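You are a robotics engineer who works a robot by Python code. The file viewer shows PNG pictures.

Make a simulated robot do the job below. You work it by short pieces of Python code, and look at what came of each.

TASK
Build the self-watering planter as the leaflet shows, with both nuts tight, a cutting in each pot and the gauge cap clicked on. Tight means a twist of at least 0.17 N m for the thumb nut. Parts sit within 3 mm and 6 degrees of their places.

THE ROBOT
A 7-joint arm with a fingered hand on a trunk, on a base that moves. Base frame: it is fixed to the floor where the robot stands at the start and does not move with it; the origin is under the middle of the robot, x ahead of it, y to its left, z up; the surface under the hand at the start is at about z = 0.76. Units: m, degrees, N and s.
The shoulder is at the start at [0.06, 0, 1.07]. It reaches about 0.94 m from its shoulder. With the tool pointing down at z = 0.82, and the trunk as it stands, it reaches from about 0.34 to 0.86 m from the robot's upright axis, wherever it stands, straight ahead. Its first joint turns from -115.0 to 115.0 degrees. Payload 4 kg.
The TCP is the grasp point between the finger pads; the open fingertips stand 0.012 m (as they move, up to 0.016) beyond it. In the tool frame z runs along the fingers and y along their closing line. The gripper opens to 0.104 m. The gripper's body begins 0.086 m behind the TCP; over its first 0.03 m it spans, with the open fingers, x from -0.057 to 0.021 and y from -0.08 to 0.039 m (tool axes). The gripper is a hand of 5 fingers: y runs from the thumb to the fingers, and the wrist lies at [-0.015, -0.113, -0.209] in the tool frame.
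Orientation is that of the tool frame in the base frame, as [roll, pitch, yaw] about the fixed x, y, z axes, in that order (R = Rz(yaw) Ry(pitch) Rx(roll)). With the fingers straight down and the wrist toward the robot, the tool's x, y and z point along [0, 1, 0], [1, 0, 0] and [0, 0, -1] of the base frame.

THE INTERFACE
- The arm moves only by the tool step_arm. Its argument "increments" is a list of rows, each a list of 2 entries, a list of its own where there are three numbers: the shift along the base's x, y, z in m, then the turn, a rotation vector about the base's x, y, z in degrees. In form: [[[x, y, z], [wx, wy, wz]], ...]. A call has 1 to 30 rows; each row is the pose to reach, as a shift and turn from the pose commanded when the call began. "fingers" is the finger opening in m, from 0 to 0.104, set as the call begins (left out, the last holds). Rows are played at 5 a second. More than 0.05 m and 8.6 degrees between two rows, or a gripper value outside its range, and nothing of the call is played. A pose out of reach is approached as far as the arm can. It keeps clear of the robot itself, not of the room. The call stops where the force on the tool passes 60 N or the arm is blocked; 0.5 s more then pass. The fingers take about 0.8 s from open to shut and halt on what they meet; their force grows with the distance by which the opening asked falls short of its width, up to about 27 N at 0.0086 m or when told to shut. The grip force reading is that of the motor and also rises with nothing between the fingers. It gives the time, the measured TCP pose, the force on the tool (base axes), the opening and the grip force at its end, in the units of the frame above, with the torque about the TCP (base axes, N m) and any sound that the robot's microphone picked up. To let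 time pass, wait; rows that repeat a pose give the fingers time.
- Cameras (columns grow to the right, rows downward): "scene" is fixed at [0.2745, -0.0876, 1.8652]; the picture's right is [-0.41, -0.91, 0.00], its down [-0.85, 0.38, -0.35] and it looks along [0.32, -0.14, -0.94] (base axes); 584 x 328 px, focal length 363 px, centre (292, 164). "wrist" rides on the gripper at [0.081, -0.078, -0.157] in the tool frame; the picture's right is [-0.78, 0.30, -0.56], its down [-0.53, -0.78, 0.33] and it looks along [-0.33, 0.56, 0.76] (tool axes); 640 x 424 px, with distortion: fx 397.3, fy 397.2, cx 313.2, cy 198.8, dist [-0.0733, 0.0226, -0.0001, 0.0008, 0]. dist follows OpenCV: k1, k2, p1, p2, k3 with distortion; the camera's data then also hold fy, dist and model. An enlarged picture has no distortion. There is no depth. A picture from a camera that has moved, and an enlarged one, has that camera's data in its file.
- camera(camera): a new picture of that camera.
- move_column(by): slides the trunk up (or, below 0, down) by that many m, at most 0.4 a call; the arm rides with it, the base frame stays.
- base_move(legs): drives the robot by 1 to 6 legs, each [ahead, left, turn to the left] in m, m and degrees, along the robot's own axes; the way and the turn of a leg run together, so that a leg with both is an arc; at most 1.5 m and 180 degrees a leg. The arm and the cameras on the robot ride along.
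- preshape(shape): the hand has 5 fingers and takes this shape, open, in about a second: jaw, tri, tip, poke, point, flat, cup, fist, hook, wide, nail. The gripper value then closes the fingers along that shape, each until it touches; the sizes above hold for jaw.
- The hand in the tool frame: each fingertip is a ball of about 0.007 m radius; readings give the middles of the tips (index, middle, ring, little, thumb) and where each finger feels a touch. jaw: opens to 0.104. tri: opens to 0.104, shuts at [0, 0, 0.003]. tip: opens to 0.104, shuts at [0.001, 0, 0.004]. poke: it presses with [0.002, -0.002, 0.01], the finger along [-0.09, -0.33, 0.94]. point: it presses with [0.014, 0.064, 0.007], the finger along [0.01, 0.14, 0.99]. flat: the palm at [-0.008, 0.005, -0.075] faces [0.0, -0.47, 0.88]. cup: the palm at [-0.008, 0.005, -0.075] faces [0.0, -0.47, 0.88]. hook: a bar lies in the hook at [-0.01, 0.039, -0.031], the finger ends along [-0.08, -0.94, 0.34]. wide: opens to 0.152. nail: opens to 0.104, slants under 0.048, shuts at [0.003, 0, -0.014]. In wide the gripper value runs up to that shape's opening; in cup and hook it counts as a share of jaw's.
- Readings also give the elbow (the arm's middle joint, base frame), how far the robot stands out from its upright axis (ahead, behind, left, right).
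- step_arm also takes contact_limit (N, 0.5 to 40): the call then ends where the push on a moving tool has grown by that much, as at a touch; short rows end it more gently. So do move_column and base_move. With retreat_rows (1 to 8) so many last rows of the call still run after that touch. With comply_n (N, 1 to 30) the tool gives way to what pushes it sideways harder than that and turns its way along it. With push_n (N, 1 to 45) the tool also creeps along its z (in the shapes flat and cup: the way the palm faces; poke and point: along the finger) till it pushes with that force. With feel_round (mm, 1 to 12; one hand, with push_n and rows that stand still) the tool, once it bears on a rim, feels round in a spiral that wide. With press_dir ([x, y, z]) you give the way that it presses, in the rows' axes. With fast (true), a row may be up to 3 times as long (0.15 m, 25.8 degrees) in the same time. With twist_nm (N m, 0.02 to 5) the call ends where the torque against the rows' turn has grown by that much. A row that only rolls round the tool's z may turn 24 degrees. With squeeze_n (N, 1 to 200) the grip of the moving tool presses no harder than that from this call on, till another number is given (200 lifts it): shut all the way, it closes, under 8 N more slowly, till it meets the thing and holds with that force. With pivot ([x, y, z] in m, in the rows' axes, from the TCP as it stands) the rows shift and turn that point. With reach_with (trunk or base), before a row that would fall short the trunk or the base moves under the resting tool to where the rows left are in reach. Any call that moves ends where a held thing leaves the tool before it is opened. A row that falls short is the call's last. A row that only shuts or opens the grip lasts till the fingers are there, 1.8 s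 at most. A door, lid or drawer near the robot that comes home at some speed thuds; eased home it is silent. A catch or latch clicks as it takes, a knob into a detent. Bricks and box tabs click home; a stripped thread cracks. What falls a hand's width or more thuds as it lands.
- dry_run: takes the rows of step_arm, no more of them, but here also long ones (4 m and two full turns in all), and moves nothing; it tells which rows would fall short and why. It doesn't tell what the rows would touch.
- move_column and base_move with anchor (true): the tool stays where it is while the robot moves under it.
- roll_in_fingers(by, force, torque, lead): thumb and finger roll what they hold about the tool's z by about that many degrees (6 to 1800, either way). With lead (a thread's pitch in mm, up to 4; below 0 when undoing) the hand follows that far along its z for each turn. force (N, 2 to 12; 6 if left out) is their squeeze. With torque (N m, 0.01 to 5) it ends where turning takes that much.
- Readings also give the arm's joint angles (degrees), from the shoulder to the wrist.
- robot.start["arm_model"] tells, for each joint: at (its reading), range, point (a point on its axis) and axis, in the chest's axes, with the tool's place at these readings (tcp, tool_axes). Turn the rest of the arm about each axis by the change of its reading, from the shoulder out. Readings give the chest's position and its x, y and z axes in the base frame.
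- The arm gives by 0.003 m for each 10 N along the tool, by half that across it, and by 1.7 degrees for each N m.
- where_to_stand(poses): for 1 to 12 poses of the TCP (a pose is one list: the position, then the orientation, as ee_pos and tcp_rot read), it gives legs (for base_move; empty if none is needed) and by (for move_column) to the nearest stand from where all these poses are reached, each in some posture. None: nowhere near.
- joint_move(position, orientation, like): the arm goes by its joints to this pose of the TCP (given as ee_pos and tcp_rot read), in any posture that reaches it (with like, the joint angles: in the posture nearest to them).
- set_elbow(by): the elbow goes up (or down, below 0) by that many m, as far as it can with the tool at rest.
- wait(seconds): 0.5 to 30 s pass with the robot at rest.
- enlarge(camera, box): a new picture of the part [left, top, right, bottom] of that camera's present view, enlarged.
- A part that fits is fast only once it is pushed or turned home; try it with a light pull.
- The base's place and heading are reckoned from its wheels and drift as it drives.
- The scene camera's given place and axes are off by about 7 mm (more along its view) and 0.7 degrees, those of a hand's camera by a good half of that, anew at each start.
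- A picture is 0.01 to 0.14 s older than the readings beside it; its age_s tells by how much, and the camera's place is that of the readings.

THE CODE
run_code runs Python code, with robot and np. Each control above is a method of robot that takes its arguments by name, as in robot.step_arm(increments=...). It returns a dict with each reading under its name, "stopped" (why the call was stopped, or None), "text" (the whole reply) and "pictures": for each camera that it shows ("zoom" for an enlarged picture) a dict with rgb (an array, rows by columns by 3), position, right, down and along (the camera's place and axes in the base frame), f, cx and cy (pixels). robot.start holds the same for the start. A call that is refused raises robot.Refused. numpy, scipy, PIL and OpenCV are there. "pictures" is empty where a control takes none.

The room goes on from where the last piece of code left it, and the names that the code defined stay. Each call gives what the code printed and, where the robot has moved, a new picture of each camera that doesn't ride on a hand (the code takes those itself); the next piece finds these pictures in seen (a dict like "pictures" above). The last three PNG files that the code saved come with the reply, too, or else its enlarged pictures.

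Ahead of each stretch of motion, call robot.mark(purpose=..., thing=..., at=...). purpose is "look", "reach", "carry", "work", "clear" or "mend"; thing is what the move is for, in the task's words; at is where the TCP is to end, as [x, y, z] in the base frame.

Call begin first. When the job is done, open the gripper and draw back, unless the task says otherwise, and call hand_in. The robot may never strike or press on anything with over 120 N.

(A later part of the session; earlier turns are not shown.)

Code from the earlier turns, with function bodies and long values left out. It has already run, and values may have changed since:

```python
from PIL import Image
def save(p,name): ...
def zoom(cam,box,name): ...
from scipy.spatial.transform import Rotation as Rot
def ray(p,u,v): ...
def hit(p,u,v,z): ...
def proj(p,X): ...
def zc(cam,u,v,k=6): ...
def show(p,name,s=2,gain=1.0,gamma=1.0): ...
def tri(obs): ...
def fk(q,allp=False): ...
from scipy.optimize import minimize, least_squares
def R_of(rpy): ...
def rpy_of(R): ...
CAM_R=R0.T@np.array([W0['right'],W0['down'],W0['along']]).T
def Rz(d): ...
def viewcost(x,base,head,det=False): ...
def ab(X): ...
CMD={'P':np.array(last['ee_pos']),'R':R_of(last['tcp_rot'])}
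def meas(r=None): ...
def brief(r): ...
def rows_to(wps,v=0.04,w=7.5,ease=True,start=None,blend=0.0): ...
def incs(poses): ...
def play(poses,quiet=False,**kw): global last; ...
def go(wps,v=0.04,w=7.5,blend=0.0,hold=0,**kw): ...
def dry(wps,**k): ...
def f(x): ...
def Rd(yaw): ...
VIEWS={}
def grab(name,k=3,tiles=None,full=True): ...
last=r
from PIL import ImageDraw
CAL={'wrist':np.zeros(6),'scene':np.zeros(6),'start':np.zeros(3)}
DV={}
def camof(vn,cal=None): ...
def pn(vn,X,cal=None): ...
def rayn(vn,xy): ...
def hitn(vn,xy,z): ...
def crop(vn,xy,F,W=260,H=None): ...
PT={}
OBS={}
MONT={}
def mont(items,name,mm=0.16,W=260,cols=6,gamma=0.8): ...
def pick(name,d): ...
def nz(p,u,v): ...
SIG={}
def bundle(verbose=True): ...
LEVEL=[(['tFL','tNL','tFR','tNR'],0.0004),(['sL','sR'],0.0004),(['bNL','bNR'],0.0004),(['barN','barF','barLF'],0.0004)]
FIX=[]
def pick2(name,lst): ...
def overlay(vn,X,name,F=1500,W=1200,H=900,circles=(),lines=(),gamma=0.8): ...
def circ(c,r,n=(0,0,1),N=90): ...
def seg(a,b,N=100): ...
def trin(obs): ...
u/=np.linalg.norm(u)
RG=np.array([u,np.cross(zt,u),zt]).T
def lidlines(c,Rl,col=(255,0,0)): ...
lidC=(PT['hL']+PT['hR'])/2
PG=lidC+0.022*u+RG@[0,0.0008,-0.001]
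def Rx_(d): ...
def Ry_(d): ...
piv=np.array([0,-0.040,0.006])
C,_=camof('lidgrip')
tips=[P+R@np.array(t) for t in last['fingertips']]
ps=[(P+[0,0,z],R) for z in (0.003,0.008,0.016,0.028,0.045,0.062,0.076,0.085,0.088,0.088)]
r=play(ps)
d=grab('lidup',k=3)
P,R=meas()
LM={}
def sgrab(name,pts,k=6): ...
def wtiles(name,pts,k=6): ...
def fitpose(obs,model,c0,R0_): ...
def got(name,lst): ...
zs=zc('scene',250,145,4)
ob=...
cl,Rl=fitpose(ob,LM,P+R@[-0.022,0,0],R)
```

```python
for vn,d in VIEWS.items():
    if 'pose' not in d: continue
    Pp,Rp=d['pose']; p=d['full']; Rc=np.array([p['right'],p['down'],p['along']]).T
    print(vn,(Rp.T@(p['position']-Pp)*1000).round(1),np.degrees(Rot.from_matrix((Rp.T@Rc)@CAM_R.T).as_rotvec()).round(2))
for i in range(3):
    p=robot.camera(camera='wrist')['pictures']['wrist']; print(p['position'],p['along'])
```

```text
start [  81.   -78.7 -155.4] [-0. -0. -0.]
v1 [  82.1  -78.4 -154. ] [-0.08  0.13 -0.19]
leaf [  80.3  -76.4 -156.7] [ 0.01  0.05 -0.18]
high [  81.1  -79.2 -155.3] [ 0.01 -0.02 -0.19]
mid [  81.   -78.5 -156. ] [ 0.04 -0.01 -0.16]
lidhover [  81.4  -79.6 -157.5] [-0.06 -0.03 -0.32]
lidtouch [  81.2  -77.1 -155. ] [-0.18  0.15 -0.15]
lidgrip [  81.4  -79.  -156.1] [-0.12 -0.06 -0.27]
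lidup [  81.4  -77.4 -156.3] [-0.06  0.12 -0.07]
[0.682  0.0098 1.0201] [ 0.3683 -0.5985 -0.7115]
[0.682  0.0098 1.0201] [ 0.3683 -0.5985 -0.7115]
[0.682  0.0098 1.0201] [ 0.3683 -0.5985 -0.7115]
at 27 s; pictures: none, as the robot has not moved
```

```python
CAM_P=np.array([0.0812,-0.0783,-0.1561]); CAM_R=Rot.from_rotvec(np.radians([-0.04,0.03,-0.17])).as_matrix()@CAM_R
def toolpose(vn):
    p=VIEWS[vn]['full']; Rc=np.array([p['right'],p['down'],p['along']]).T; U,_,Vt=np.linalg.svd(Rc); Rc=U@Vt
    Rt=Rc@CAM_R.T; return p['position']-Rt@CAM_P,Rt
xy0=pn('lidtouch',np.array([0.7182,-0.1059,0.7813])+0.01*u)
TIPOBS=[(np.array(t),xy0+np.array([U-650,V-550])/1600) for t,U,V in [([0.0069,0.041,0.0037],768,295),([-0.0109,0.0407,0.004],867,360),([-0.0267,0.0419,-0.0001],972,403),([-0.0003,-0.0425,0.0035],597,930)]]
import inspect
def bundle(verbose=True):
    names=sorted({n for _,n in OBS if sum(1 for (v,m) in OBS if m==n)>=2})
    vns=sorted({v for v,_ in OBS if not v.startswith('scene')})
    def unpack(x):
        return {'wrist':x[:6],'scene':x[6:12],'start':x[12:15]},x[15:15+6*len(vns)].reshape(-1,6),dict(zip(names,x[15+6*len(vns):].reshape(-1,3)))
    def res(x,det=False):
        cal,dv,P=unpack(x); out=[]; cams={}; dd={}
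        for vn in {v for v,_ in OBS}:
            C,Rc=camof(vn,cal)
            if vn in vns:
                e=dv[vns.index(vn)]; C=C+e[:3]; Rc=Rot.from_rotvec(e[3:]).as_matrix()@Rc
            cams[vn]=(C,Rc)
        for (vn,n),xy in OBS.items():
            if n not in P: continue
            C,Rc=cams[vn]; k=(P[n]-C)@Rc; e=(k[:2]/k[2]-xy)*k[2]
            dd[(vn,n)]=(e*1000).round(2)
            out+=list(e/SIG.get(n,0.0004))
        C=CAM_P+CAM_R@cal['wrist'][:3]; Rc=CAM_R@Rot.from_rotvec(cal['wrist'][3:]).as_matrix()
        for i,(X,xy) in enumerate(TIPOBS):
            k=(X-C)@Rc; e=(k[:2]/k[2]-xy)*k[2]; dd[('tip',i)]=(e*1000).round(2); out+=list(e/0.0012)
        out+=list(cal['wrist']/np.r_[[0.003]*3,[0.006]*3])+list(cal['scene']/np.r_[0.006,0.006,0.012,[0.01]*3])+list(cal['start']/[0.005,0.005,0.01])
        out+=list((dv/np.r_[[0.0007]*3,[0.0013]*3]).ravel())
        for grp,sg in LEVEL:
            g=[n for n in grp if n in P]
            if len(g)>1:
                z=np.array([P[n][2] for n in g]); out+=list((z-z.mean())/sg)
        for n,X,sg in FIX: out+=list((P[n]-X)/sg)
        return dd if det else np.array(out)
    x0=np.r_[CAL['wrist'],CAL['scene'],CAL['start'],np.zeros(6*len(vns)),np.array([PT[n] for n in names]).ravel()]
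    s=least_squares(res,x0,x_scale=0.001,loss='soft_l1',f_scale=2)
    cal,dv,P=unpack(s.x); CAL.update(cal); PT.update(P); DV.update(dict(zip(vns,dv)))
    cov=np.linalg.inv(s.jac.T@s.jac); sd=np.sqrt(np.diag(cov))
    for k in ('wrist','scene'): print(k,(CAL[k][:3]*1000).round(2),np.degrees(CAL[k][3:]).round(3))
    print('sd wrist',(sd[:3]*1000).round(2),np.degrees(sd[3:6]).round(3),'start',CAL['start'],'cost',s.cost,len(s.fun)-len(s.x))
    if verbose:
        for v,e in zip(vns,dv): print(v,(e[:3]*1000).round(2),np.degrees(e[3:]).round(3))
        for n,q in zip(names,sd[15+6*len(vns):].reshape(-1,3)): print(n,PT[n],(q*1000).round(1))
    print('big',{k:v.tolist() for k,v in res(s.x,True).items() if np.abs(v).max()>0.7})
FIX=[('mFR',np.array([0.744,-0.367,0.7678]),np.array([1,1,0.0012]))]
bundle()
cl,Rl=fitpose(ob,LM,cl,Rl)
Pt,Rt=toolpose('lidup'); LIN=(Rt.T@(cl-Pt),Rt.T@Rl); print(LIN[0],np.degrees(Rot.from_matrix(LIN[1]).as_rotvec()))
def troughframe():
    x=PT['sL']-PT['sR']; x[2]=0; x/=np.linalg.norm(x); z=np.array([0,0,-1.0]); c=(PT['sL']+PT['sR'])/2
    return c,np.array([x,np.cross(z,x),z]).T
sc,RT=troughframe(); print(sc,rpy_of(RT))
def tool_for(c,Rw,IN): 
    Rr=Rw@IN[1].T; return c-Rr@IN[0],Rr
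Ph,Rh=tool_for(sc+[0,0,0.010+0.012],RT,LIN); print(Ph,rpy_of(Rh))
dry([(Ph,Rh)])
```

```text
wrist [ 1.5   0.18 -2.18] [ 0.119 -0.102  0.074]
scene [-2.77  2.04 -1.33] [-0.309 -0.13  -0.821]
sd wrist [0.73 0.81 1.58] [0.125 0.124 0.134] start [-0.0025 -0.0005  0.0018] cost 20.169028512966484 118
high [-0.03  0.01 -0.44] [ 0.027  0.029 -0.018]
leaf [ 0.06  0.2  -0.08] [ 0.021 -0.008 -0.007]
lidhover [0.46 0.09 0.12] [-0.    -0.019 -0.005]
mid [ 0.03 -0.21  0.06] [-0.028  0.005  0.032]
start [-0.05 -0.01  0.08] [0.021 0.007 0.004]
v1 [-0.47 -0.14  0.33] [-0.019 -0.035 -0.005]
LTL [ 0.6272 -0.8395  1.0235] [1.8 2.6 3. ]
LTR [ 0.7788 -0.446   1.0264] [1.2 1.1 1.4]
bNL [0.945  0.0227 0.7721] [1.4 1.6 1.4]
bNR [ 0.8215 -0.3021  0.772 ] [1.  1.2 1.3]
barF [ 0.7626 -0.2796  0.776 ] [0.9 1.2 1.2]
barLF [ 0.8241 -0.0897  0.7761] [1.  1.3 1.2]
barN [ 0.7065 -0.2613  0.7763] [0.9 1.2 1.1]
c1 [ 0.5985 -0.0469  0.8781] [1.3 1.3 1.7]
c2 [ 0.5673 -0.1421  0.8799] [1.2 1.2 1.9]
c3 [ 0.5358 -0.2373  0.88  ] [0.9 1.1 1.7]
h1r [ 0.7442 -0.0598  0.7826] [1.  1.3 1.5]
h2l [ 0.7314 -0.0821  0.7833] [1.  1.3 1.4]
h2r [ 0.7098 -0.1208  0.7828] [0.9 1.2 1.2]
h3r [ 0.6748 -0.1811  0.783 ] [0.9 1.2 1.5]
hG [ 0.6557 -0.2148  0.7829] [0.9 1.2 1.2]
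hL [0.7844 0.0106 0.7825] [1.3 1.4 1.7]
hR [ 0.63   -0.2599  0.7831] [0.9 1.2 1.4]
lFL [0.8159 0.0086 0.786 ] [1.4 1.4 2.6]
lFR [ 0.6477 -0.286   0.7867] [1.1 1.2 1.7]
lNR [ 0.5984 -0.2579  0.7782] [0.9 1.2 1.4]
mFR [ 0.7441 -0.3669  0.7675] [0.9 1.1 1. ]
nut2 [ 0.7753 -0.2178  0.7854] [0.9 1.2 1.2]
sL [ 0.9822 -0.0111  0.8514] [1.4 1.5 1.4]
sR [ 0.872  -0.3022  0.8515] [1.  1.2 1.3]
tFL [ 1.0165 -0.0098  0.8316] [1.5 1.6 1.3]
tFR [ 0.8966 -0.3252  0.8316] [1.  1.3 1.2]
tNL [0.9587 0.0124 0.8316] [1.4 1.6 1.3]
tNR [ 0.8385 -0.3036  0.8317] [1.  1.2 1.2]
big {('start', 'LTR'): [0.49, 0.83], ('tip', 0): [0.11, -0.87]}
res mm [-0.28  0.37 -0.12  0.52  0.16  0.71  0.02 -0.4  -0.26 -0.22 -0.31 -0.09 -0.37  0.11  0.27 -0.69  0.24 -0.32]
[-0.0214 -0.0031  0.0047] [ 3.8295  8.7957 -0.0533]
[ 0.9271 -0.1566  0.8515] [180.       0.      69.2583]
[ 0.9376 -0.1372  0.875 ] [176.136    8.7873  68.9079]
every row is in reach
fingertips at the last pose, as now bent (base frame): [[0.971, -0.143, 0.872], [0.965, -0.159, 0.874], [0.955, -0.172, 0.88], [0.951, -0.184, 0.894], [0.905, -0.125, 0.868]]
at 27 s; pictures: scene
```

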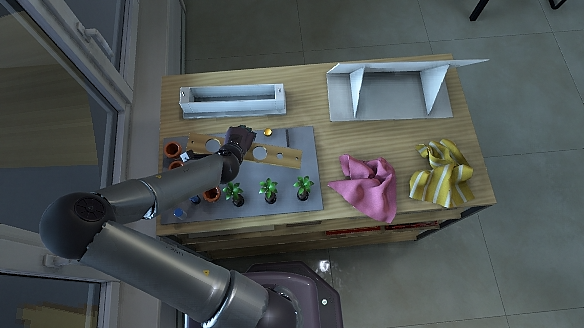

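```python
robot.mark(purpose='carry',thing='lid',at=(Ph-[0,0,0.032]).tolist())
mid=CMD['P']*0.55+Ph*0.45; mid[2]=0.888
r=go([(mid,Rh),(Ph,Rh)],v=0.022,w=3,blend=1.5,hold=1)
print(r['fingertips'],r.get('touch'))
d=grab('lidov',k=3); wtiles('lidov',[PT['sL']+[0,0,0.015]])
sgrab('scene2',[PT['sL']+[0,0,0.015],PT['sR']+[0,0,0.015],sc])
Pt,Rt=toolpose('lidov'); cl=Pt+Rt@LIN[0]; Rl=Rt@LIN[1]
studs=[(circ(PT[s],0.002),(0,255,0)) for s in ('sL','sR')]
overlay('lidov',Pt+Rt@[0.05,0,0],'z1.png',F=1200,W=1500,H=1000,lines=lidlines(cl,Rl)+studs);
overlay('scene2',cl,'z2.png',F=4800,W=1560,H=600,lines=lidlines(cl,Rl)+studs);
```

```text
time_s=30.2 | stopped=None | ee_pos=[0.9388, -0.1371, 0.8751] | tcp_rot=[175.7, 9.0, 68.7] | contact_force=[-0.4, -0.5, -0.9] | wrist_torque=[0.03, 0.03, -0.04] | grip_width=0.0498 | grip_force=15.1 | joint angles=[-16.6, 62.7, -4.2, 69.4, -57.3, 17.6, 65.8] {'touch': [[0.0057, 0.0265, 0.0041], [-0.0104, 0.027, 0.0043], [-0.03, 0.0272, 0.0071], None, [-0.0002, -0.0316, 0.0032]], "joints allow a turn about the tool's z of": [80.0, -90.0]}
[[0.0063, 0.0314, 0.0045], [-0.0109, 0.0316, 0.0042], [-0.0273, 0.0281, -0.0005], [-0.0421, 0.0282, -0.0123], [0.0004, -0.0357, 0.0029]] [[0.0057, 0.0265, 0.0041], [-0.0104, 0.027, 0.0043], [-0.03, 0.0272, 0.0071], None, [-0.0002, -0.0316, 0.0032]]
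at 30 s; pictures: scene, z1.png, z2.png
```

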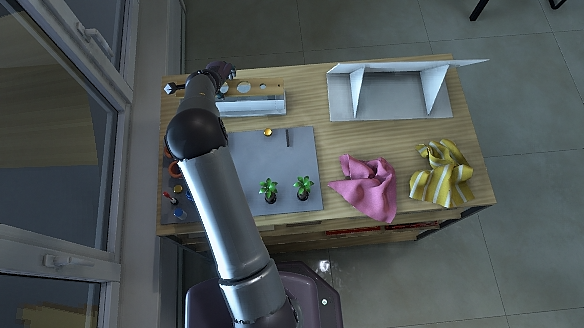

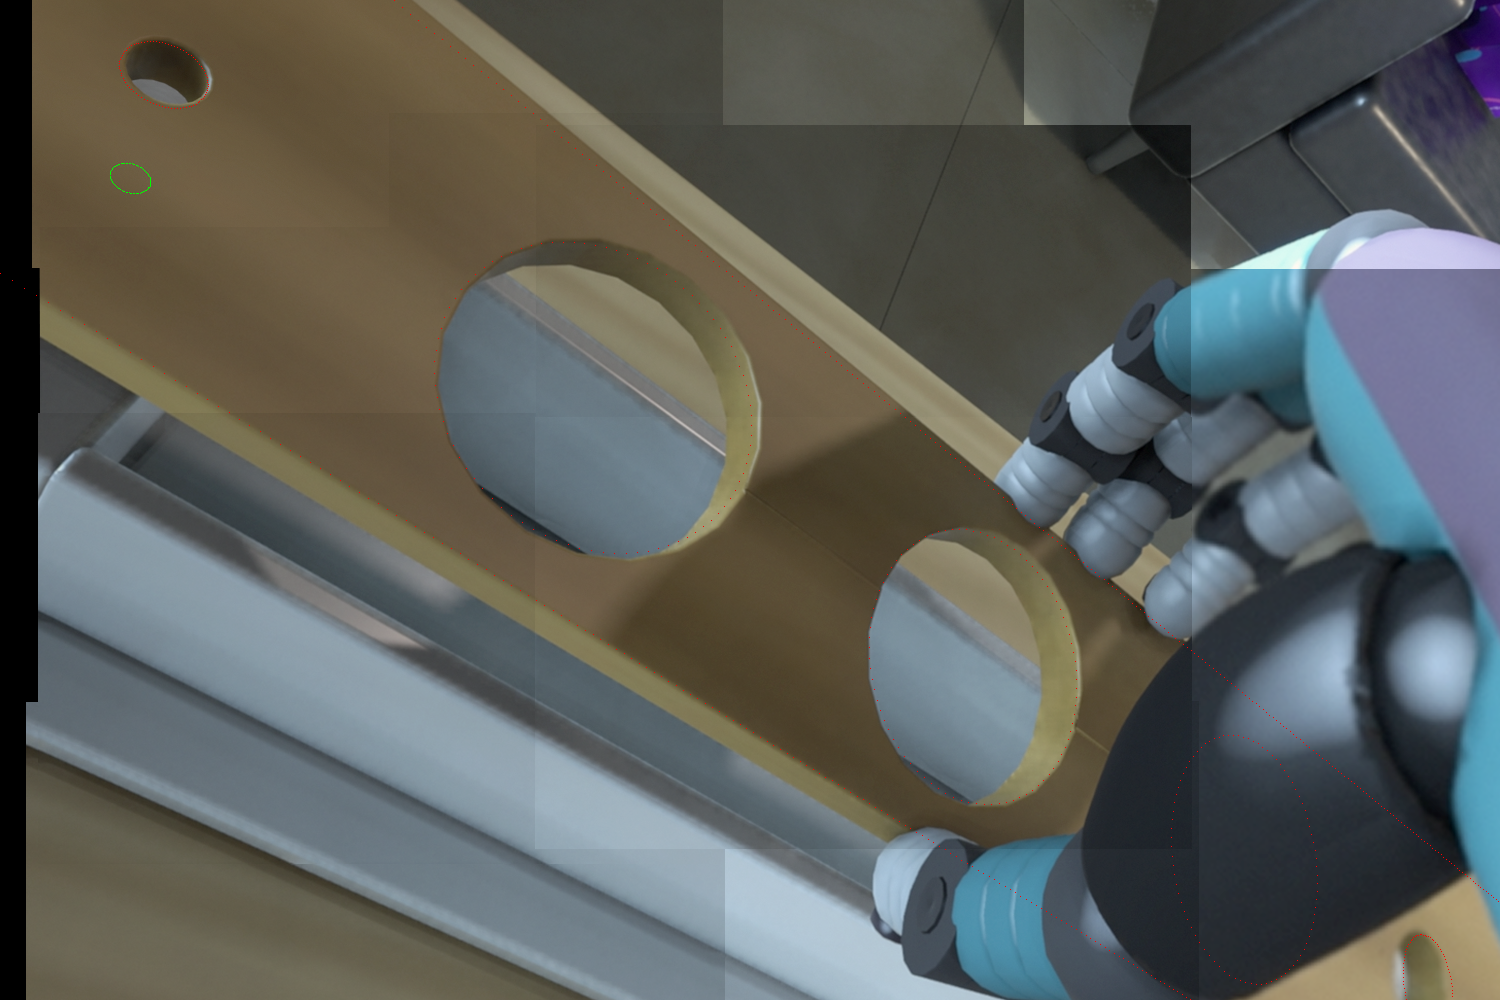

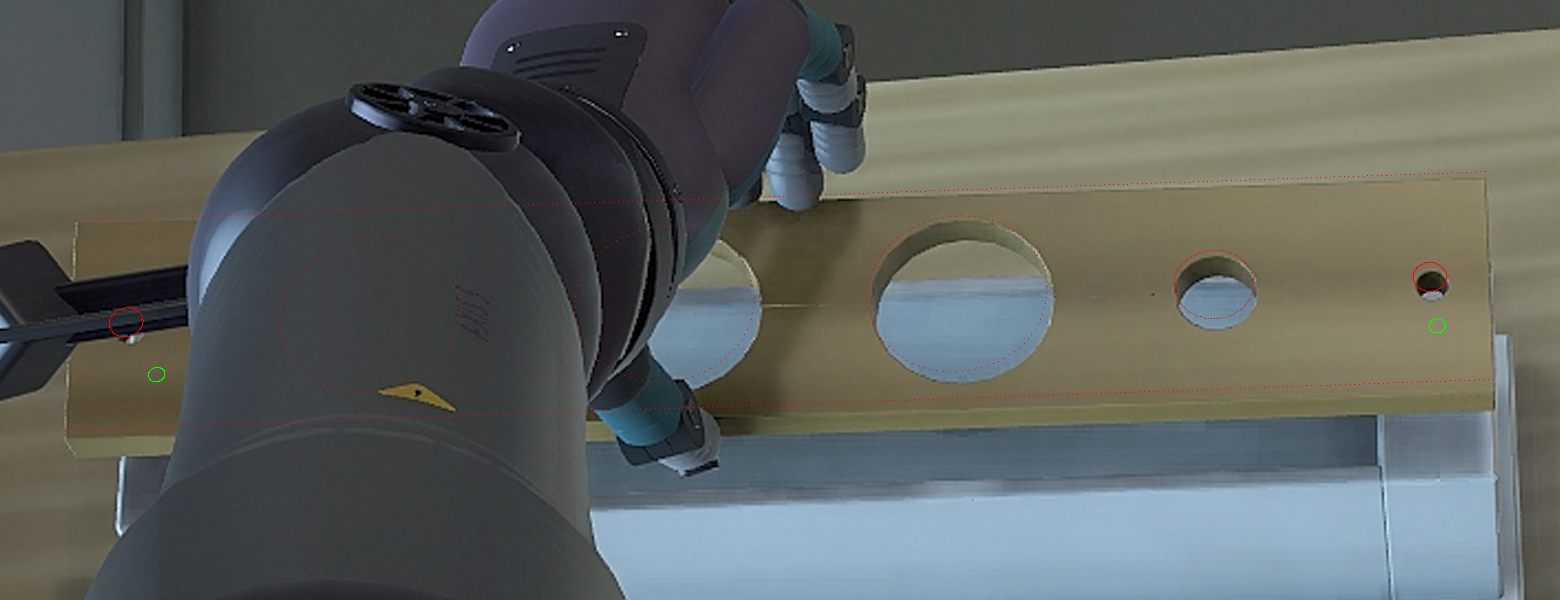

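```python
LM['lNL']=np.array([0.1696,-0.0288,0])
ob2=got('z2.png',[(0,'hR',1432,285),(0,'hG',1217,292),(0,'lFR',1486,178),(0,'lNR',1496,390),(0,'lFL',76,221),(0,'lNL',65,437),(0,'h3r',1054,298),(0,'h2r',761,305)])
ob2w=got('z1.png',[(0,'hL',167,72),(0,'h1r',746,489),(0,'h2r',1076,728),(0,'h2l',881,586)])
c2,R2=fitpose(ob2,LM,cl,Rl); print('scene only',RT.T@(c2-sc)*1000,np.degrees(Rot.from_matrix(RT.T@R2).as_rotvec()))
c3,R3=fitpose(ob2+ob2w,LM,cl,Rl); print('both',RT.T@(c3-sc)*1000,np.degrees(Rot.from_matrix(RT.T@R3).as_rotvec()))
print('pred',RT.T@(cl-sc)*1000,np.degrees(Rot.from_matrix(RT.T@Rl).as_rotvec()))
TM={n:RT.T@(PT[n]-sc) for n in ('tFL','tNL','tFR','tNR','bNL','bNR')}; print({k:(v*1000).round(1).tolist() for k,v in TM.items()})
def T(x,y,z): return sc+RT@np.array([x,y,z])
def trlines(col=(0,255,0)):
    L=[]
    for y,z in ((-0.031,0.0199),(0.031,0.0199),(-0.027,0.0199),(0.027,0.0199),(-0.047,0.0795),(-0.031,0.0795)): L.append((seg(T(0.17,y,z),T(-0.17,y,z),250),col))
    for x in (0.1395,-0.1395): L.append((seg(T(x,-0.031,0.0199),T(x,0.031,0.0199),50),col)); L.append((seg(T(x,-0.031,0.0199),T(x,-0.031,0.0795),50),col))
    return L
overlay('lidov',T(0.10,-0.02,0.02),'z1.png',F=1900,W=1500,H=1000,lines=trlines());
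overlay('high',T(0.10,0,0.03),'z2.png',F=3500,W=1400,H=900,lines=trlines());
```

```text
res mm [ 0.08  0.01 -0.18 -0.03  0.03 -0.17 -0.29  0.16  0.06  0.05 -0.31 -0.07  0.11 -0.24  0.5   0.29]
scene only [  0.843   -0.1252 -20.3388] [-3.1889  0.3279  0.2016]
res mm [-0.05 -0.17 -0.26 -0.33 -0.13 -0.28 -0.44 -0.03 -0.07 -0.85 -0.43 -0.98  0.07 -0.62  0.48 -0.25  0.16  0.59 -0.43  0.83 -0.78  0.92 -0.6   0.95]
both [  0.9728   0.8665 -19.7522] [-3.1696  0.6002  0.1847]
pred [  1.2421   0.6216 -21.6434] [-0.4458 -0.0173  0.1976]
{'tFL': [168.9, 31.6, 19.8], 'tNL': [169.2, -30.3, 19.8], 'tFR': [-168.4, 31.2, 19.8], 'tNR': [-168.8, -30.8, 19.8], 'bNL': [174.0, -46.8, 79.4], 'bNR': [-173.4, -47.3, 79.5]}
at 30 s; pictures: z1.png, z2.png
```

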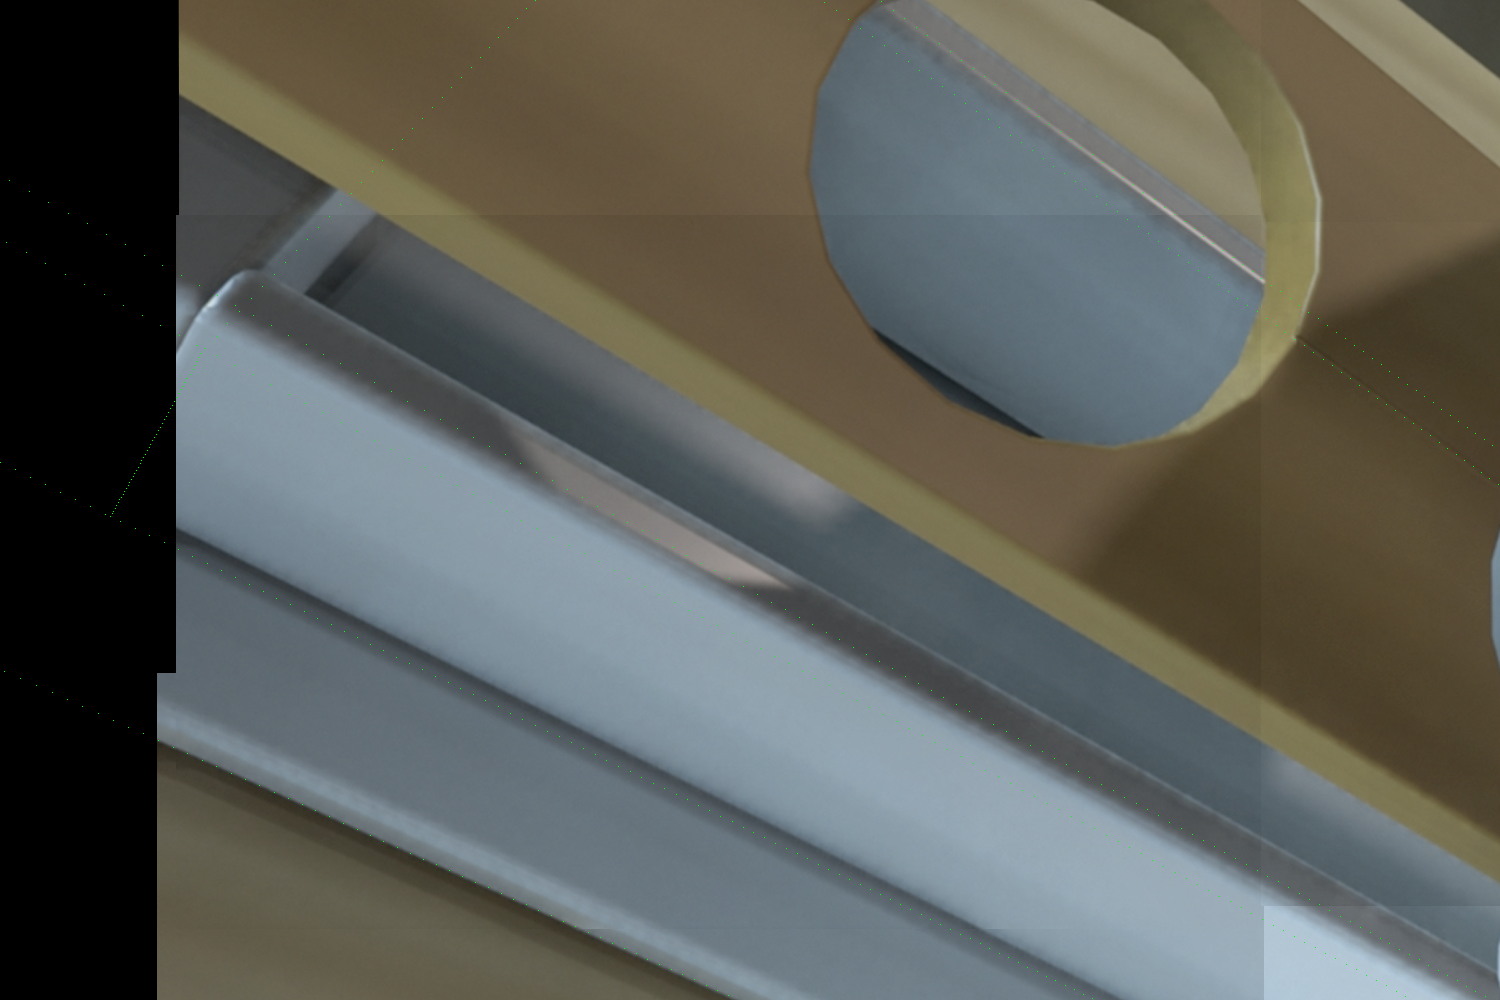

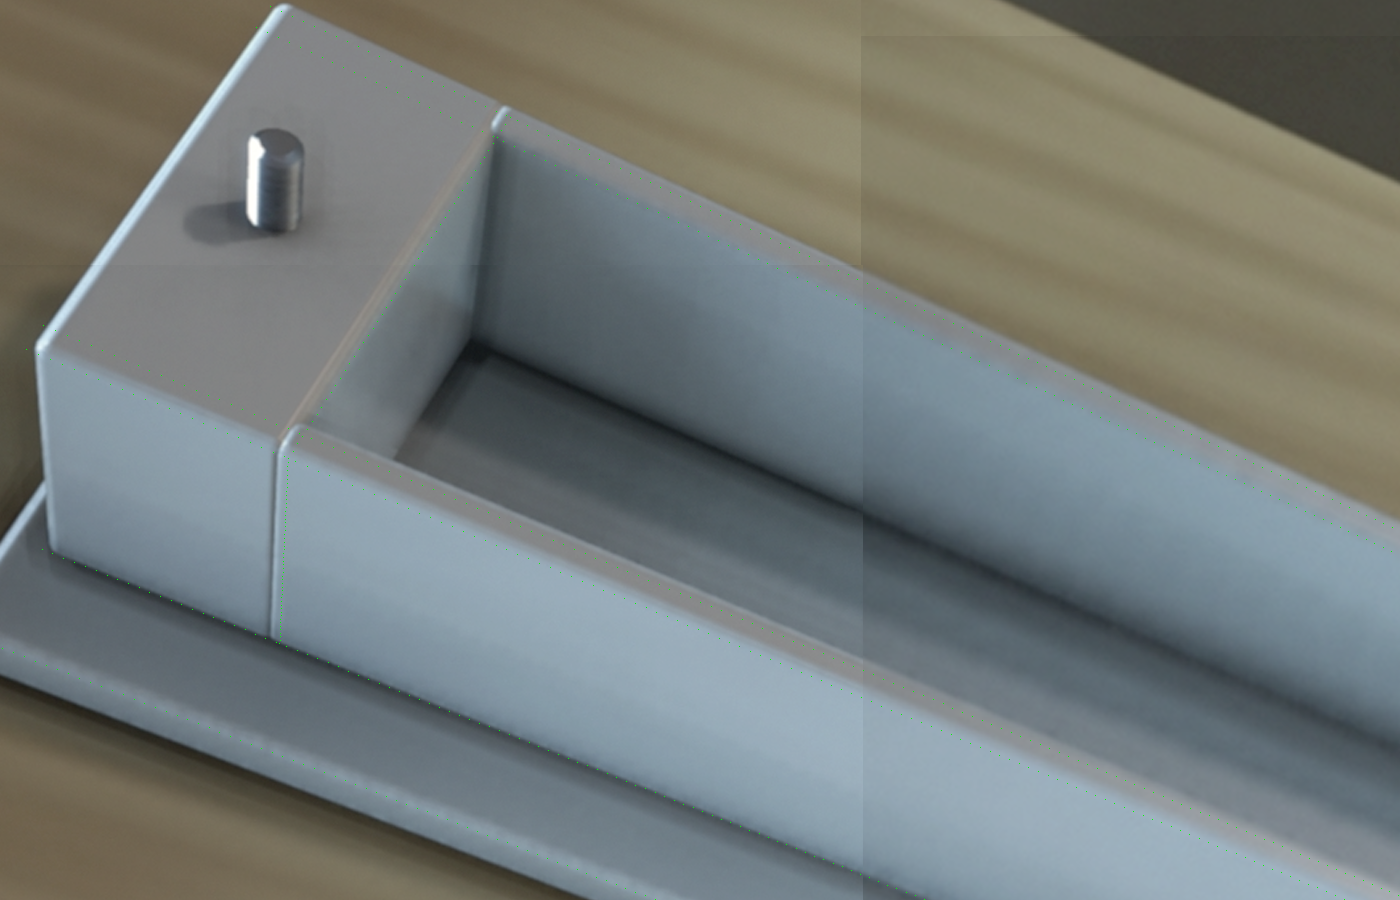

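```python
def shiftcmd(c,dpos,drot):
    """commanded pose after moving the point c by dpos and turning about it by drot (rotvec, degrees, base axes)"""
    Q=Rot.from_rotvec(np.radians(drot)).as_matrix()
    return c+dpos+Q@(CMD['P']-c),Q@CMD['R']
Pn,Rn=shiftcmd(cl,RT@[-0.001,0.0014,0.009],RT@[0.45,-0.15,-0.2])
r=play([((CMD['P']+Pn)/2,Rn),(Pn,Rn),(Pn,Rn),(Pn,Rn)])
d=grab('lidov2',k=3); wtiles('lidov2',[PT['sL']+[0,0,0.01]])
sgrab('scene3',[PT['sL']+[0,0,0.015],PT['sR']+[0,0,0.015],sc])
Pt,Rt=toolpose('lidov2'); cl=Pt+Rt@LIN[0]; Rl=Rt@LIN[1]
print('pred',RT.T@(cl-sc)*1000,np.degrees(Rot.from_matrix(RT.T@Rl).as_rotvec()))
overlay('lidov2',T(0.10,-0.01,0.01),'z1.png',F=1900,W=1500,H=1000,lines=trlines()+lidlines(T(0,0,-0.0126),RT));
a=overlay('scene3',T(0.14,0,-0.005),None,F=9000,W=780,H=700,lines=lidlines(T(0,0,-0.0126),RT)+studs+trlines())
b=overlay('scene3',T(-0.135,0,-0.005),None,F=9000,W=780,H=700,lines=lidlines(T(0,0,-0.0126),RT)+studs+trlines())
def side(ims,name):
    im=Image.new('RGB',(sum(i.width for i in ims),max(i.height for i in ims))); x=0
    for i in ims: im.paste(i,(x,0)); x+=i.width
    im.save(name)
side([a,b],'z2.png')
```

```text
time_s=31.1 | stopped=None | ee_pos=[0.9402, -0.1389, 0.8655] | tcp_rot=[176.3, 8.9, 69.3] | contact_force=[0.3, 0.3, -1.2] | wrist_torque=[0.04, -0.04, 0.01] | grip_width=0.0498 | grip_force=15.0 | joint angles=[-15.8, 64.0, -3.3, 68.2, -57.0, 17.5, 64.5] {'mean force': [0.37, -0.02, -0.74], 'touch': [[0.0059, 0.0266, 0.0043], [-0.0118, 0.027, 0.0048], [-0.0303, 0.0261, 0.0084], None, [0.0, -0.0308, 0.0024]], "joints allow a turn about the tool's z of": [80.0, -90.0]}
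pred [  0.4381   2.5738 -12.948 ] [ 0.0502 -0.0374 -0.2569]
at 31 s; pictures: scene, z1.png, z2.png
```

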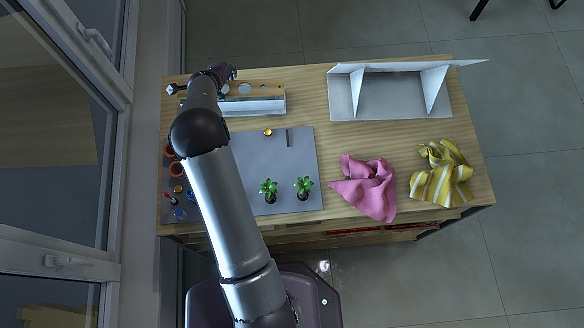

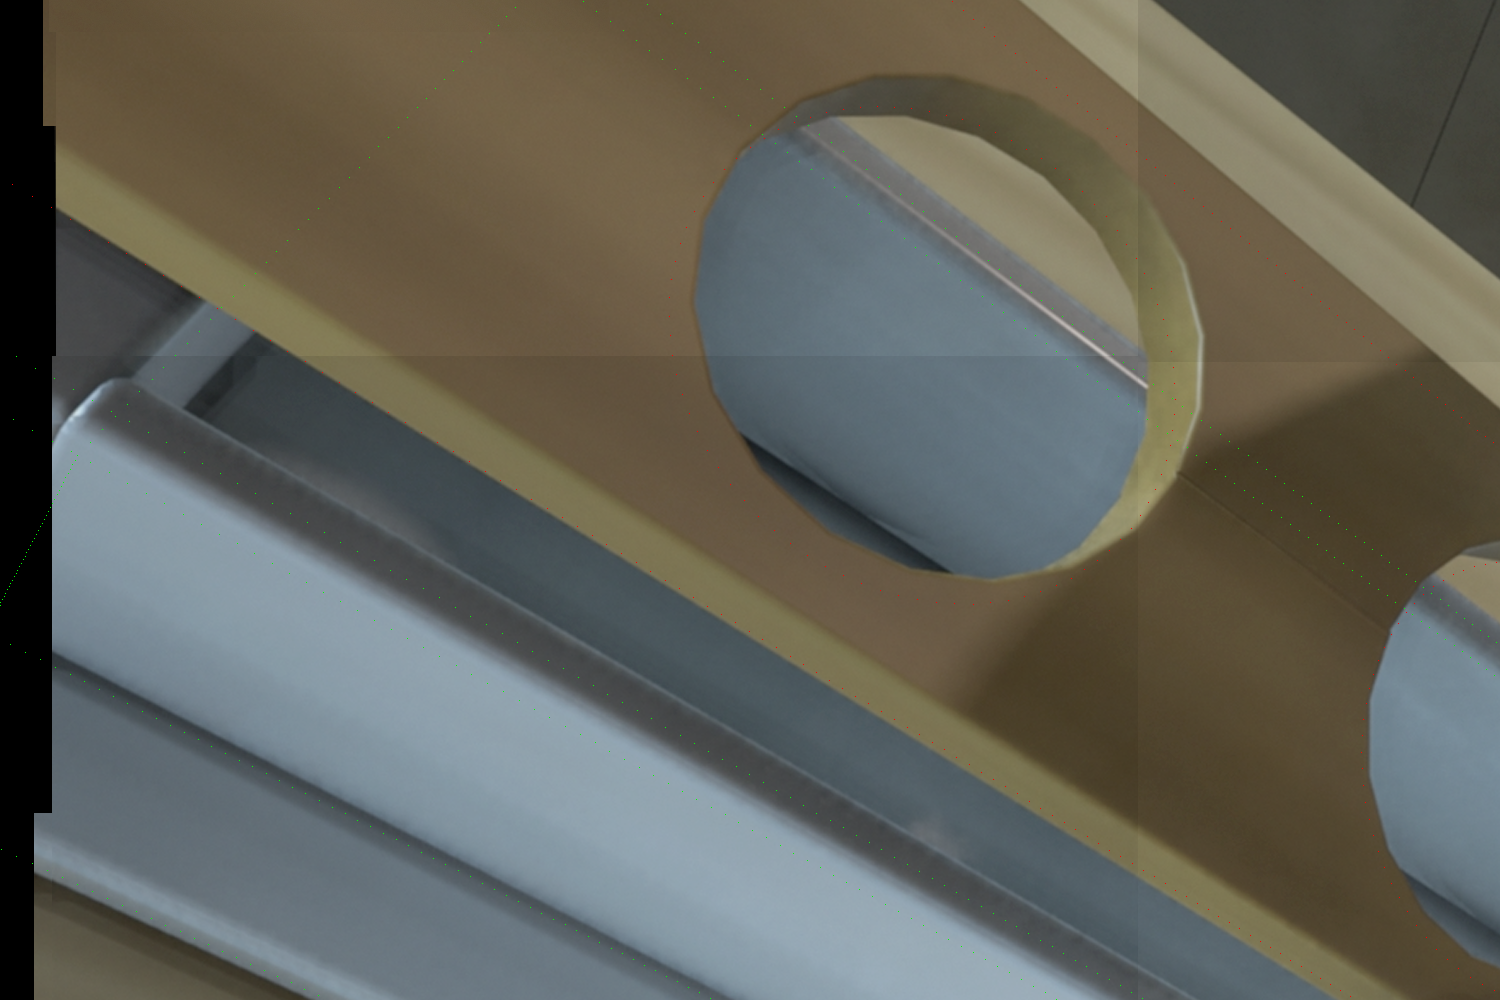

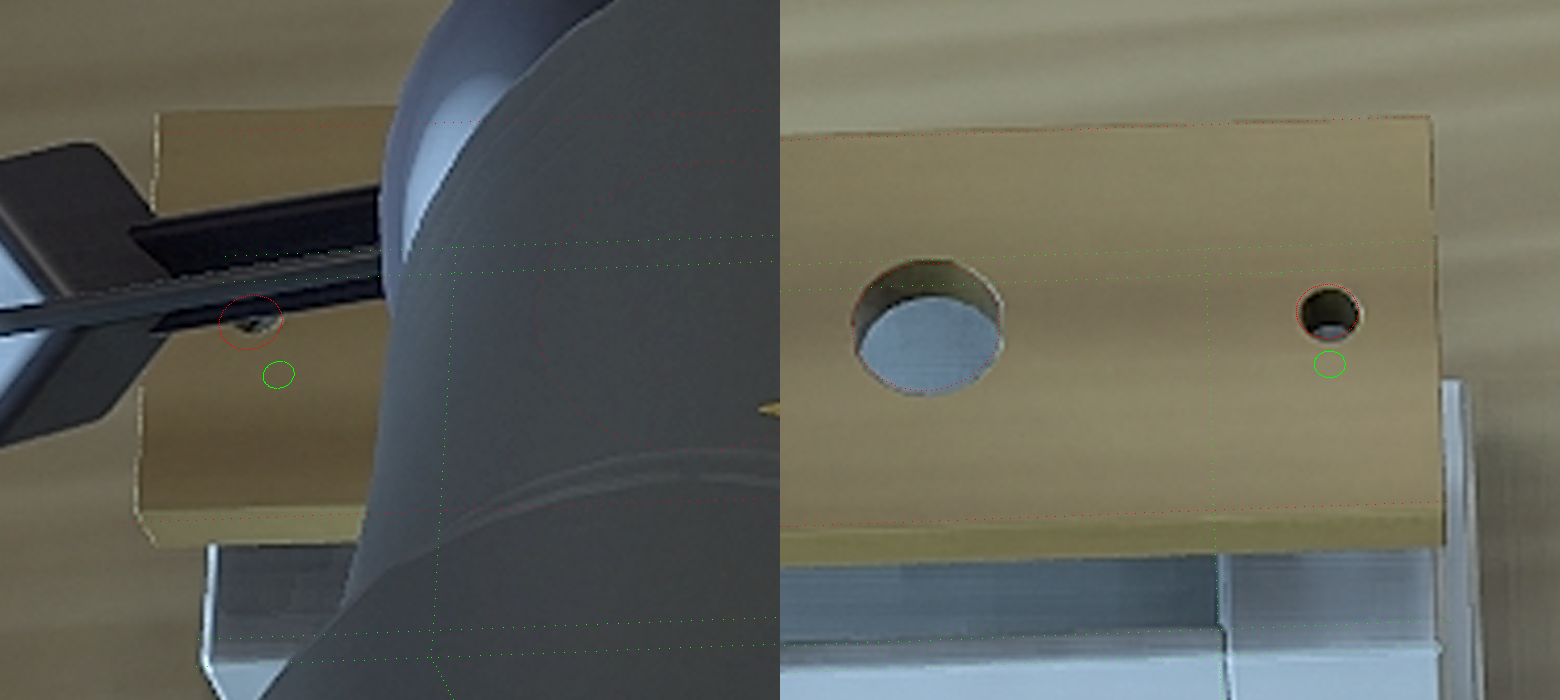

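```python
ims=[]
xyL=ob2w[0][2]; xyR=ob2w[2][2]; xyM=ob2w[1][2]
im=Image.new('RGB',(1500,900)); dr=ImageDraw.Draw(im)
xyG=pn('lidov2',cl+Rl@LM['hG'])
for j,vn in enumerate(('lidup','lidov','lidov2')):
    for i,xy in enumerate((xyL,xyM,xyR,xyG,pn('lidov2',Pt+Rt@[-0.005,0.028,0.002]))):
        a=crop(vn,xy,2400,300,300); im.paste(Image.fromarray((255*(a/255.)**0.7).astype(np.uint8)),(i*300,j*300))
        dr.line([i*300+140,j*300+150,i*300+160,j*300+150],fill=(255,0,0)); dr.line([i*300+150,j*300+140,i*300+150,j*300+160],fill=(255,0,0))
im.save('z1.png')
```

```text
at 31 s; pictures: z1.png
```

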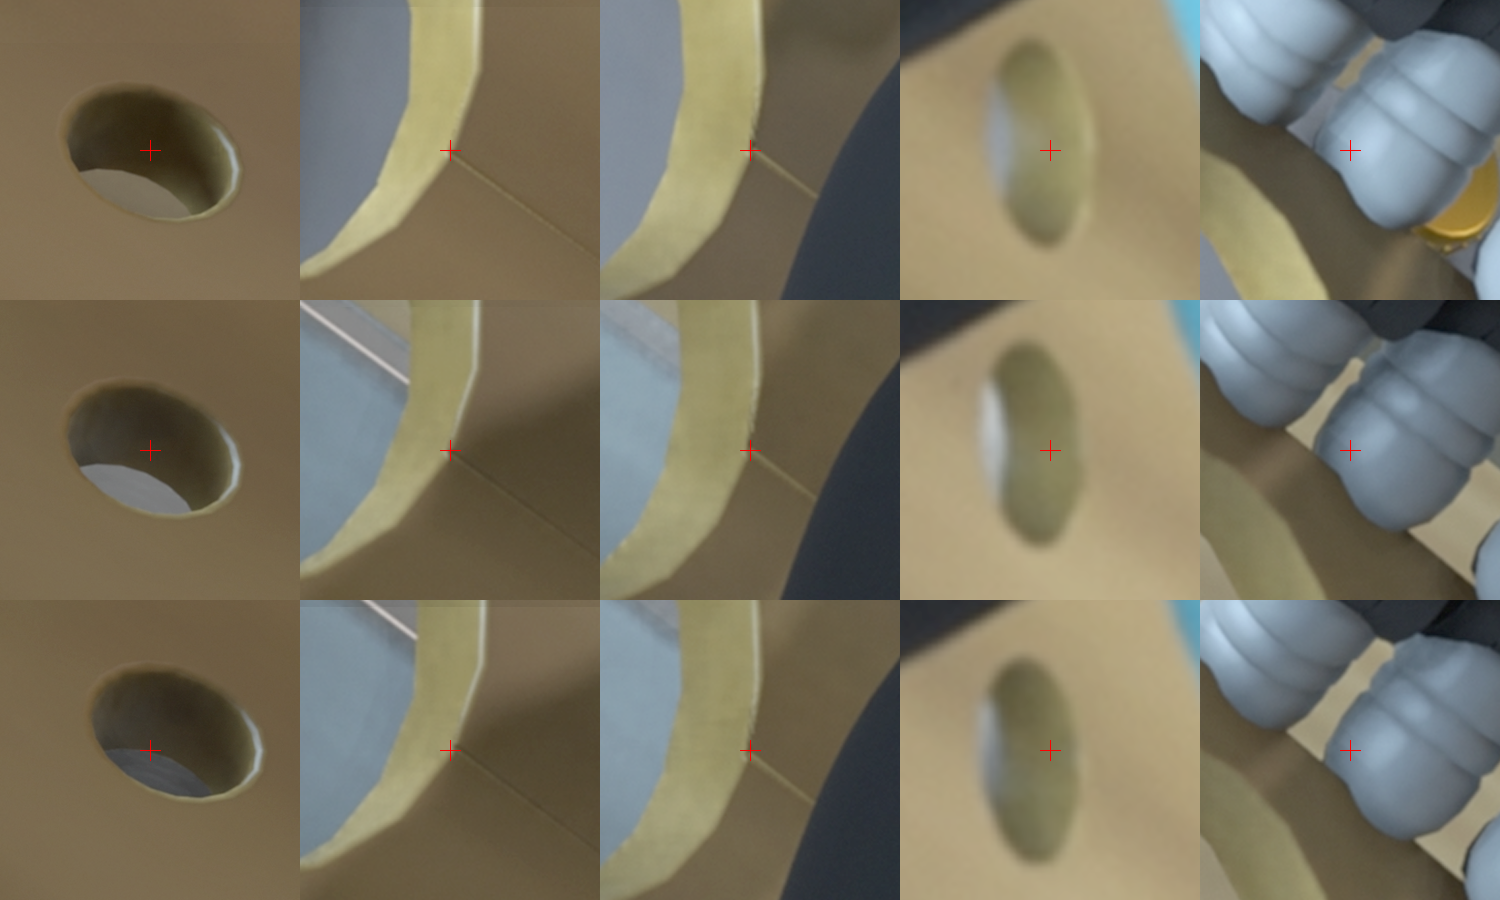

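```python
Pn,Rn=shiftcmd(T(-0.1557,0,-0.0126),RT@[0.0,0.0001,0.0],RT@[0,0,-0.38])
ps=[(Pn,Rn),(Pn-[0,0,0.001],Rn)]+[(Pn-[0,0,z],Rn) for z in (0.0025,0.004,0.006,0.008,0.008)]
r=play(ps,contact_limit=3)
def lidcheck(tag,zz):
    global cl,Rl,Pt,Rt
    d=grab('lid'+tag,k=3); wtiles('lid'+tag,[PT['sL']+[0,0,0.005]])
    sgrab('scene'+tag,[PT['sL']+[0,0,0.005],PT['sR']+[0,0,0.005],sc])
    Pt,Rt=toolpose('lid'+tag); cl=Pt+Rt@LIN[0]; Rl=Rt@LIN[1]
    print('pred',RT.T@(cl-sc)*1000,np.degrees(Rot.from_matrix(RT.T@Rl).as_rotvec()))
    overlay('lid'+tag,T(0.10,0.0,0.0),'z1.png',F=1500,W=1400,H=900,lines=studs);
    a=overlay('scene'+tag,T(0.14,0,-0.005),None,F=9000,W=780,H=700,lines=lidlines(T(0,0,zz),RT)+studs)
    b=overlay('scene'+tag,T(-0.135,0,-0.005),None,F=9000,W=780,H=700,lines=lidlines(T(0,0,zz),RT)+studs)
    side([a,b],'z2.png')
lidcheck('4',-0.0046)
```

```text
time_s=32.8 | stopped=None | ee_pos=[0.9388, -0.1367, 0.8572] | tcp_rot=[176.3, 8.9, 69.3] | contact_force=[-0.1, 0.2, -0.4] | wrist_torque=[0.01, -0.01, -0.02] | grip_width=0.0498 | grip_force=14.7 | joint angles=[-16.5, 64.9, -4.5, 68.1, -57.2, 16.5, 65.8] {'touch': [[0.0063, 0.0266, 0.0038], [-0.0122, 0.027, 0.0045], [-0.0245, 0.0266, 0.0087], None, [0.0001, -0.0309, 0.0035]], "joints allow a turn about the tool's z of": [80.0, -90.0]}
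pred [ 0.3788  1.7785 -3.6672] [ 0.1132  0.0023 -0.3905]
at 33 s; pictures: scene, z1.png, z2.png
```

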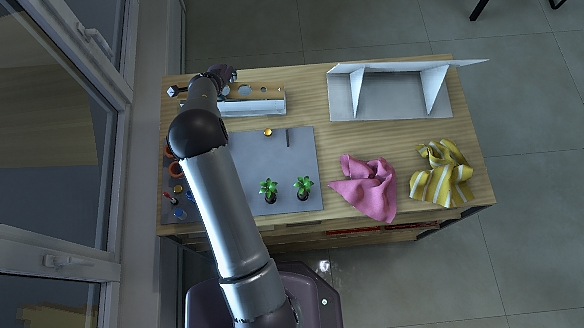

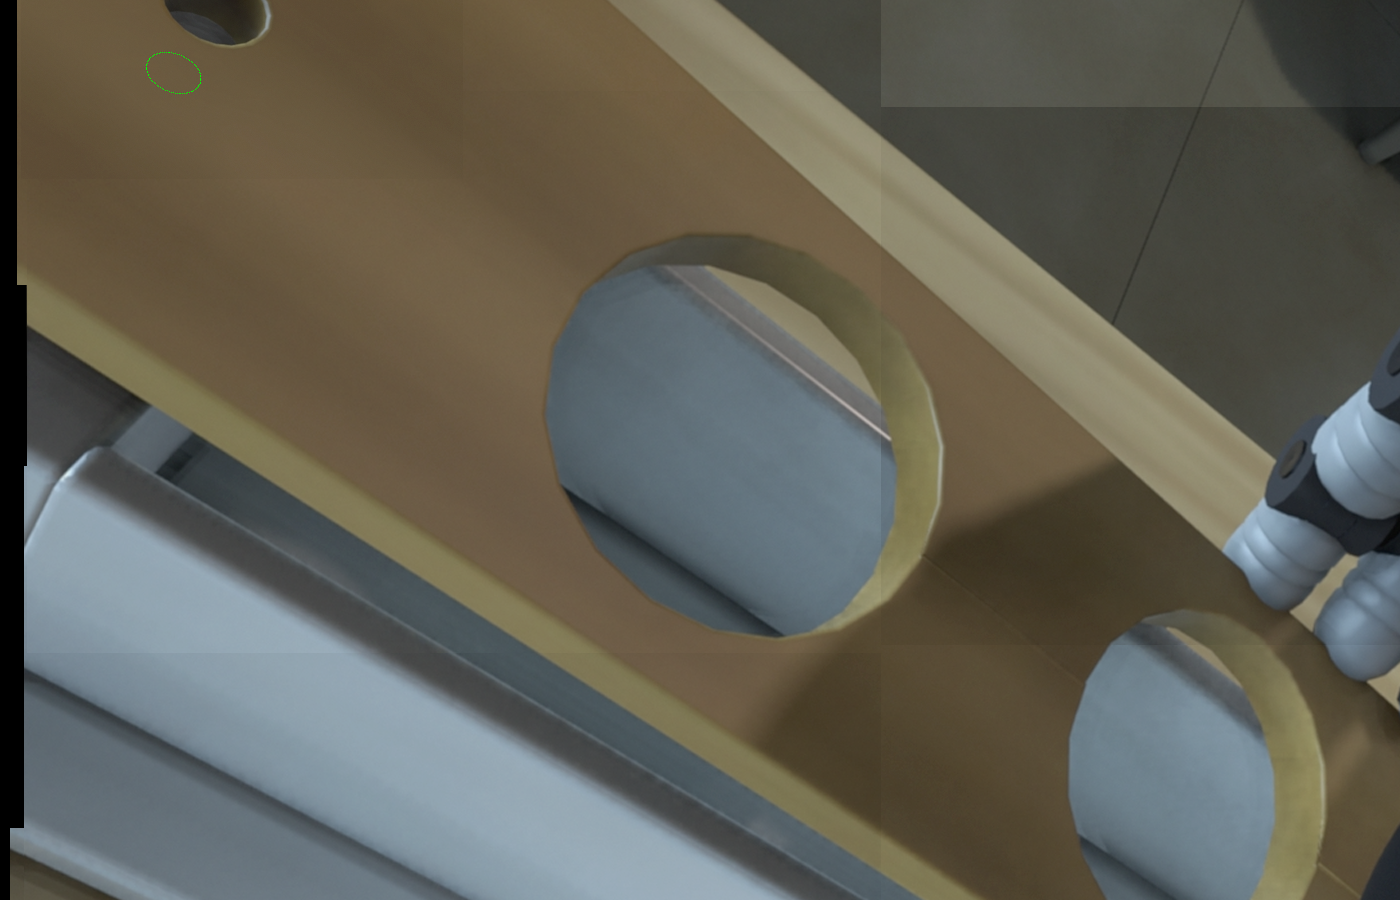

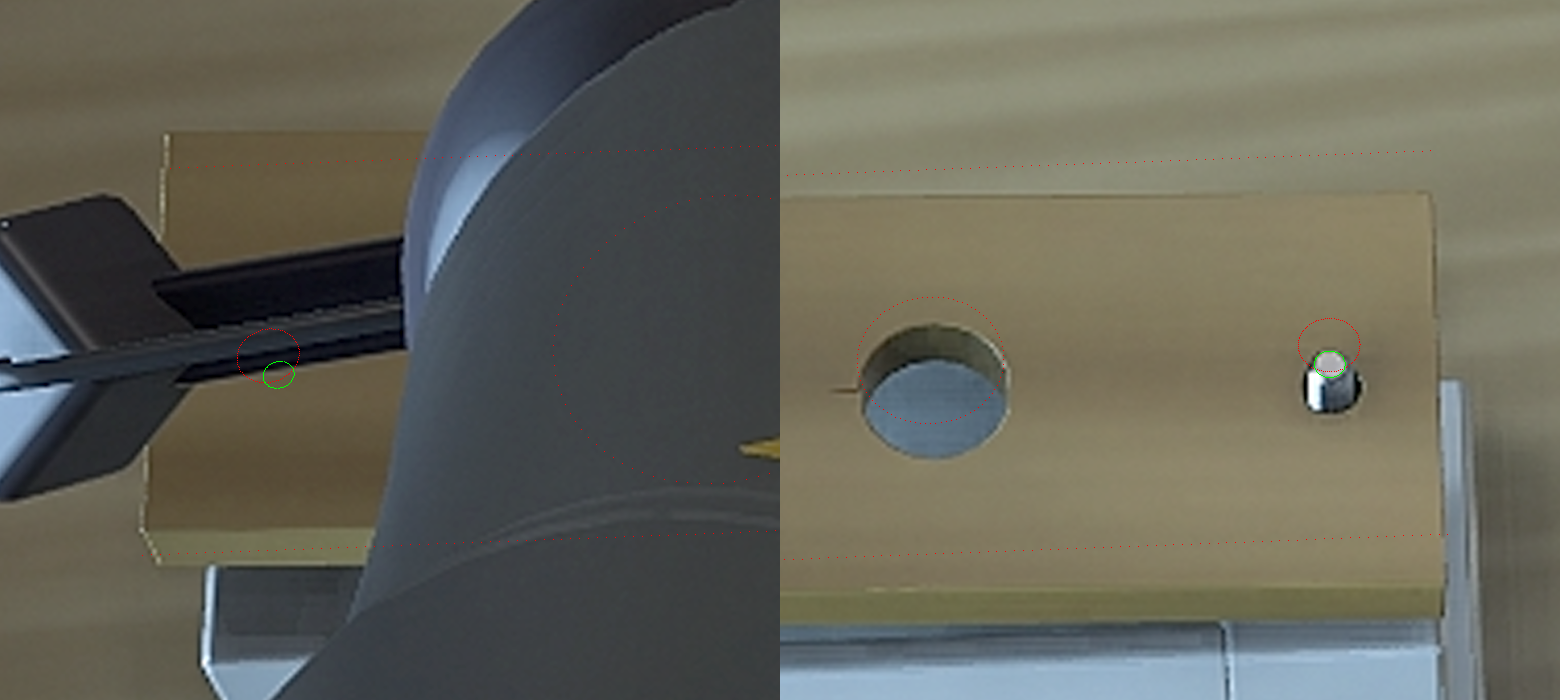

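```python
def lidpose(zl,zr,yl=0,yr=0,x=0):
    a=T(0.1557+x,yl,zl); b=T(-0.1557+x,yr,zr); ex=(a-b)/np.linalg.norm(a-b); ey=RT[:,1]-ex*(ex@RT[:,1]); ey/=np.linalg.norm(ey)
    return (a+b)/2,np.array([ex,ey,np.cross(ex,ey)]).T
def lidlines2(c,Rl,th=0.0095,col=(255,0,0)):
    x,y,z=Rl.T; L=lidlines(c,Rl,col)
    for s in (-1,1): L.append((seg(c+s*0.1696*x+0.0288*y,c+s*0.1696*x-0.0288*y,80),col))
    L.append((seg(c+0.1696*x-0.0288*y+th*z,c-0.1696*x-0.0288*y+th*z,300),(255,255,0)))
    L.append((circ(c+0.1557*x+th*z,0.004,z),(255,255,0)))
    return L
c_,R_=lidpose(-0.0096,0.005)
a=overlay('scene4',T(0.15,0,-0.005),None,F=12000,W=700,H=800,lines=lidlines2(c_,R_)+studs)
b=overlay('lid4',T(0.150,0,-0.005),None,F=3000,W=850,H=800,lines=lidlines2(c_,R_)+studs,gamma=0.6)
side([a,b],'z1.png')
```

```text
at 33 s; pictures: z1.png
```

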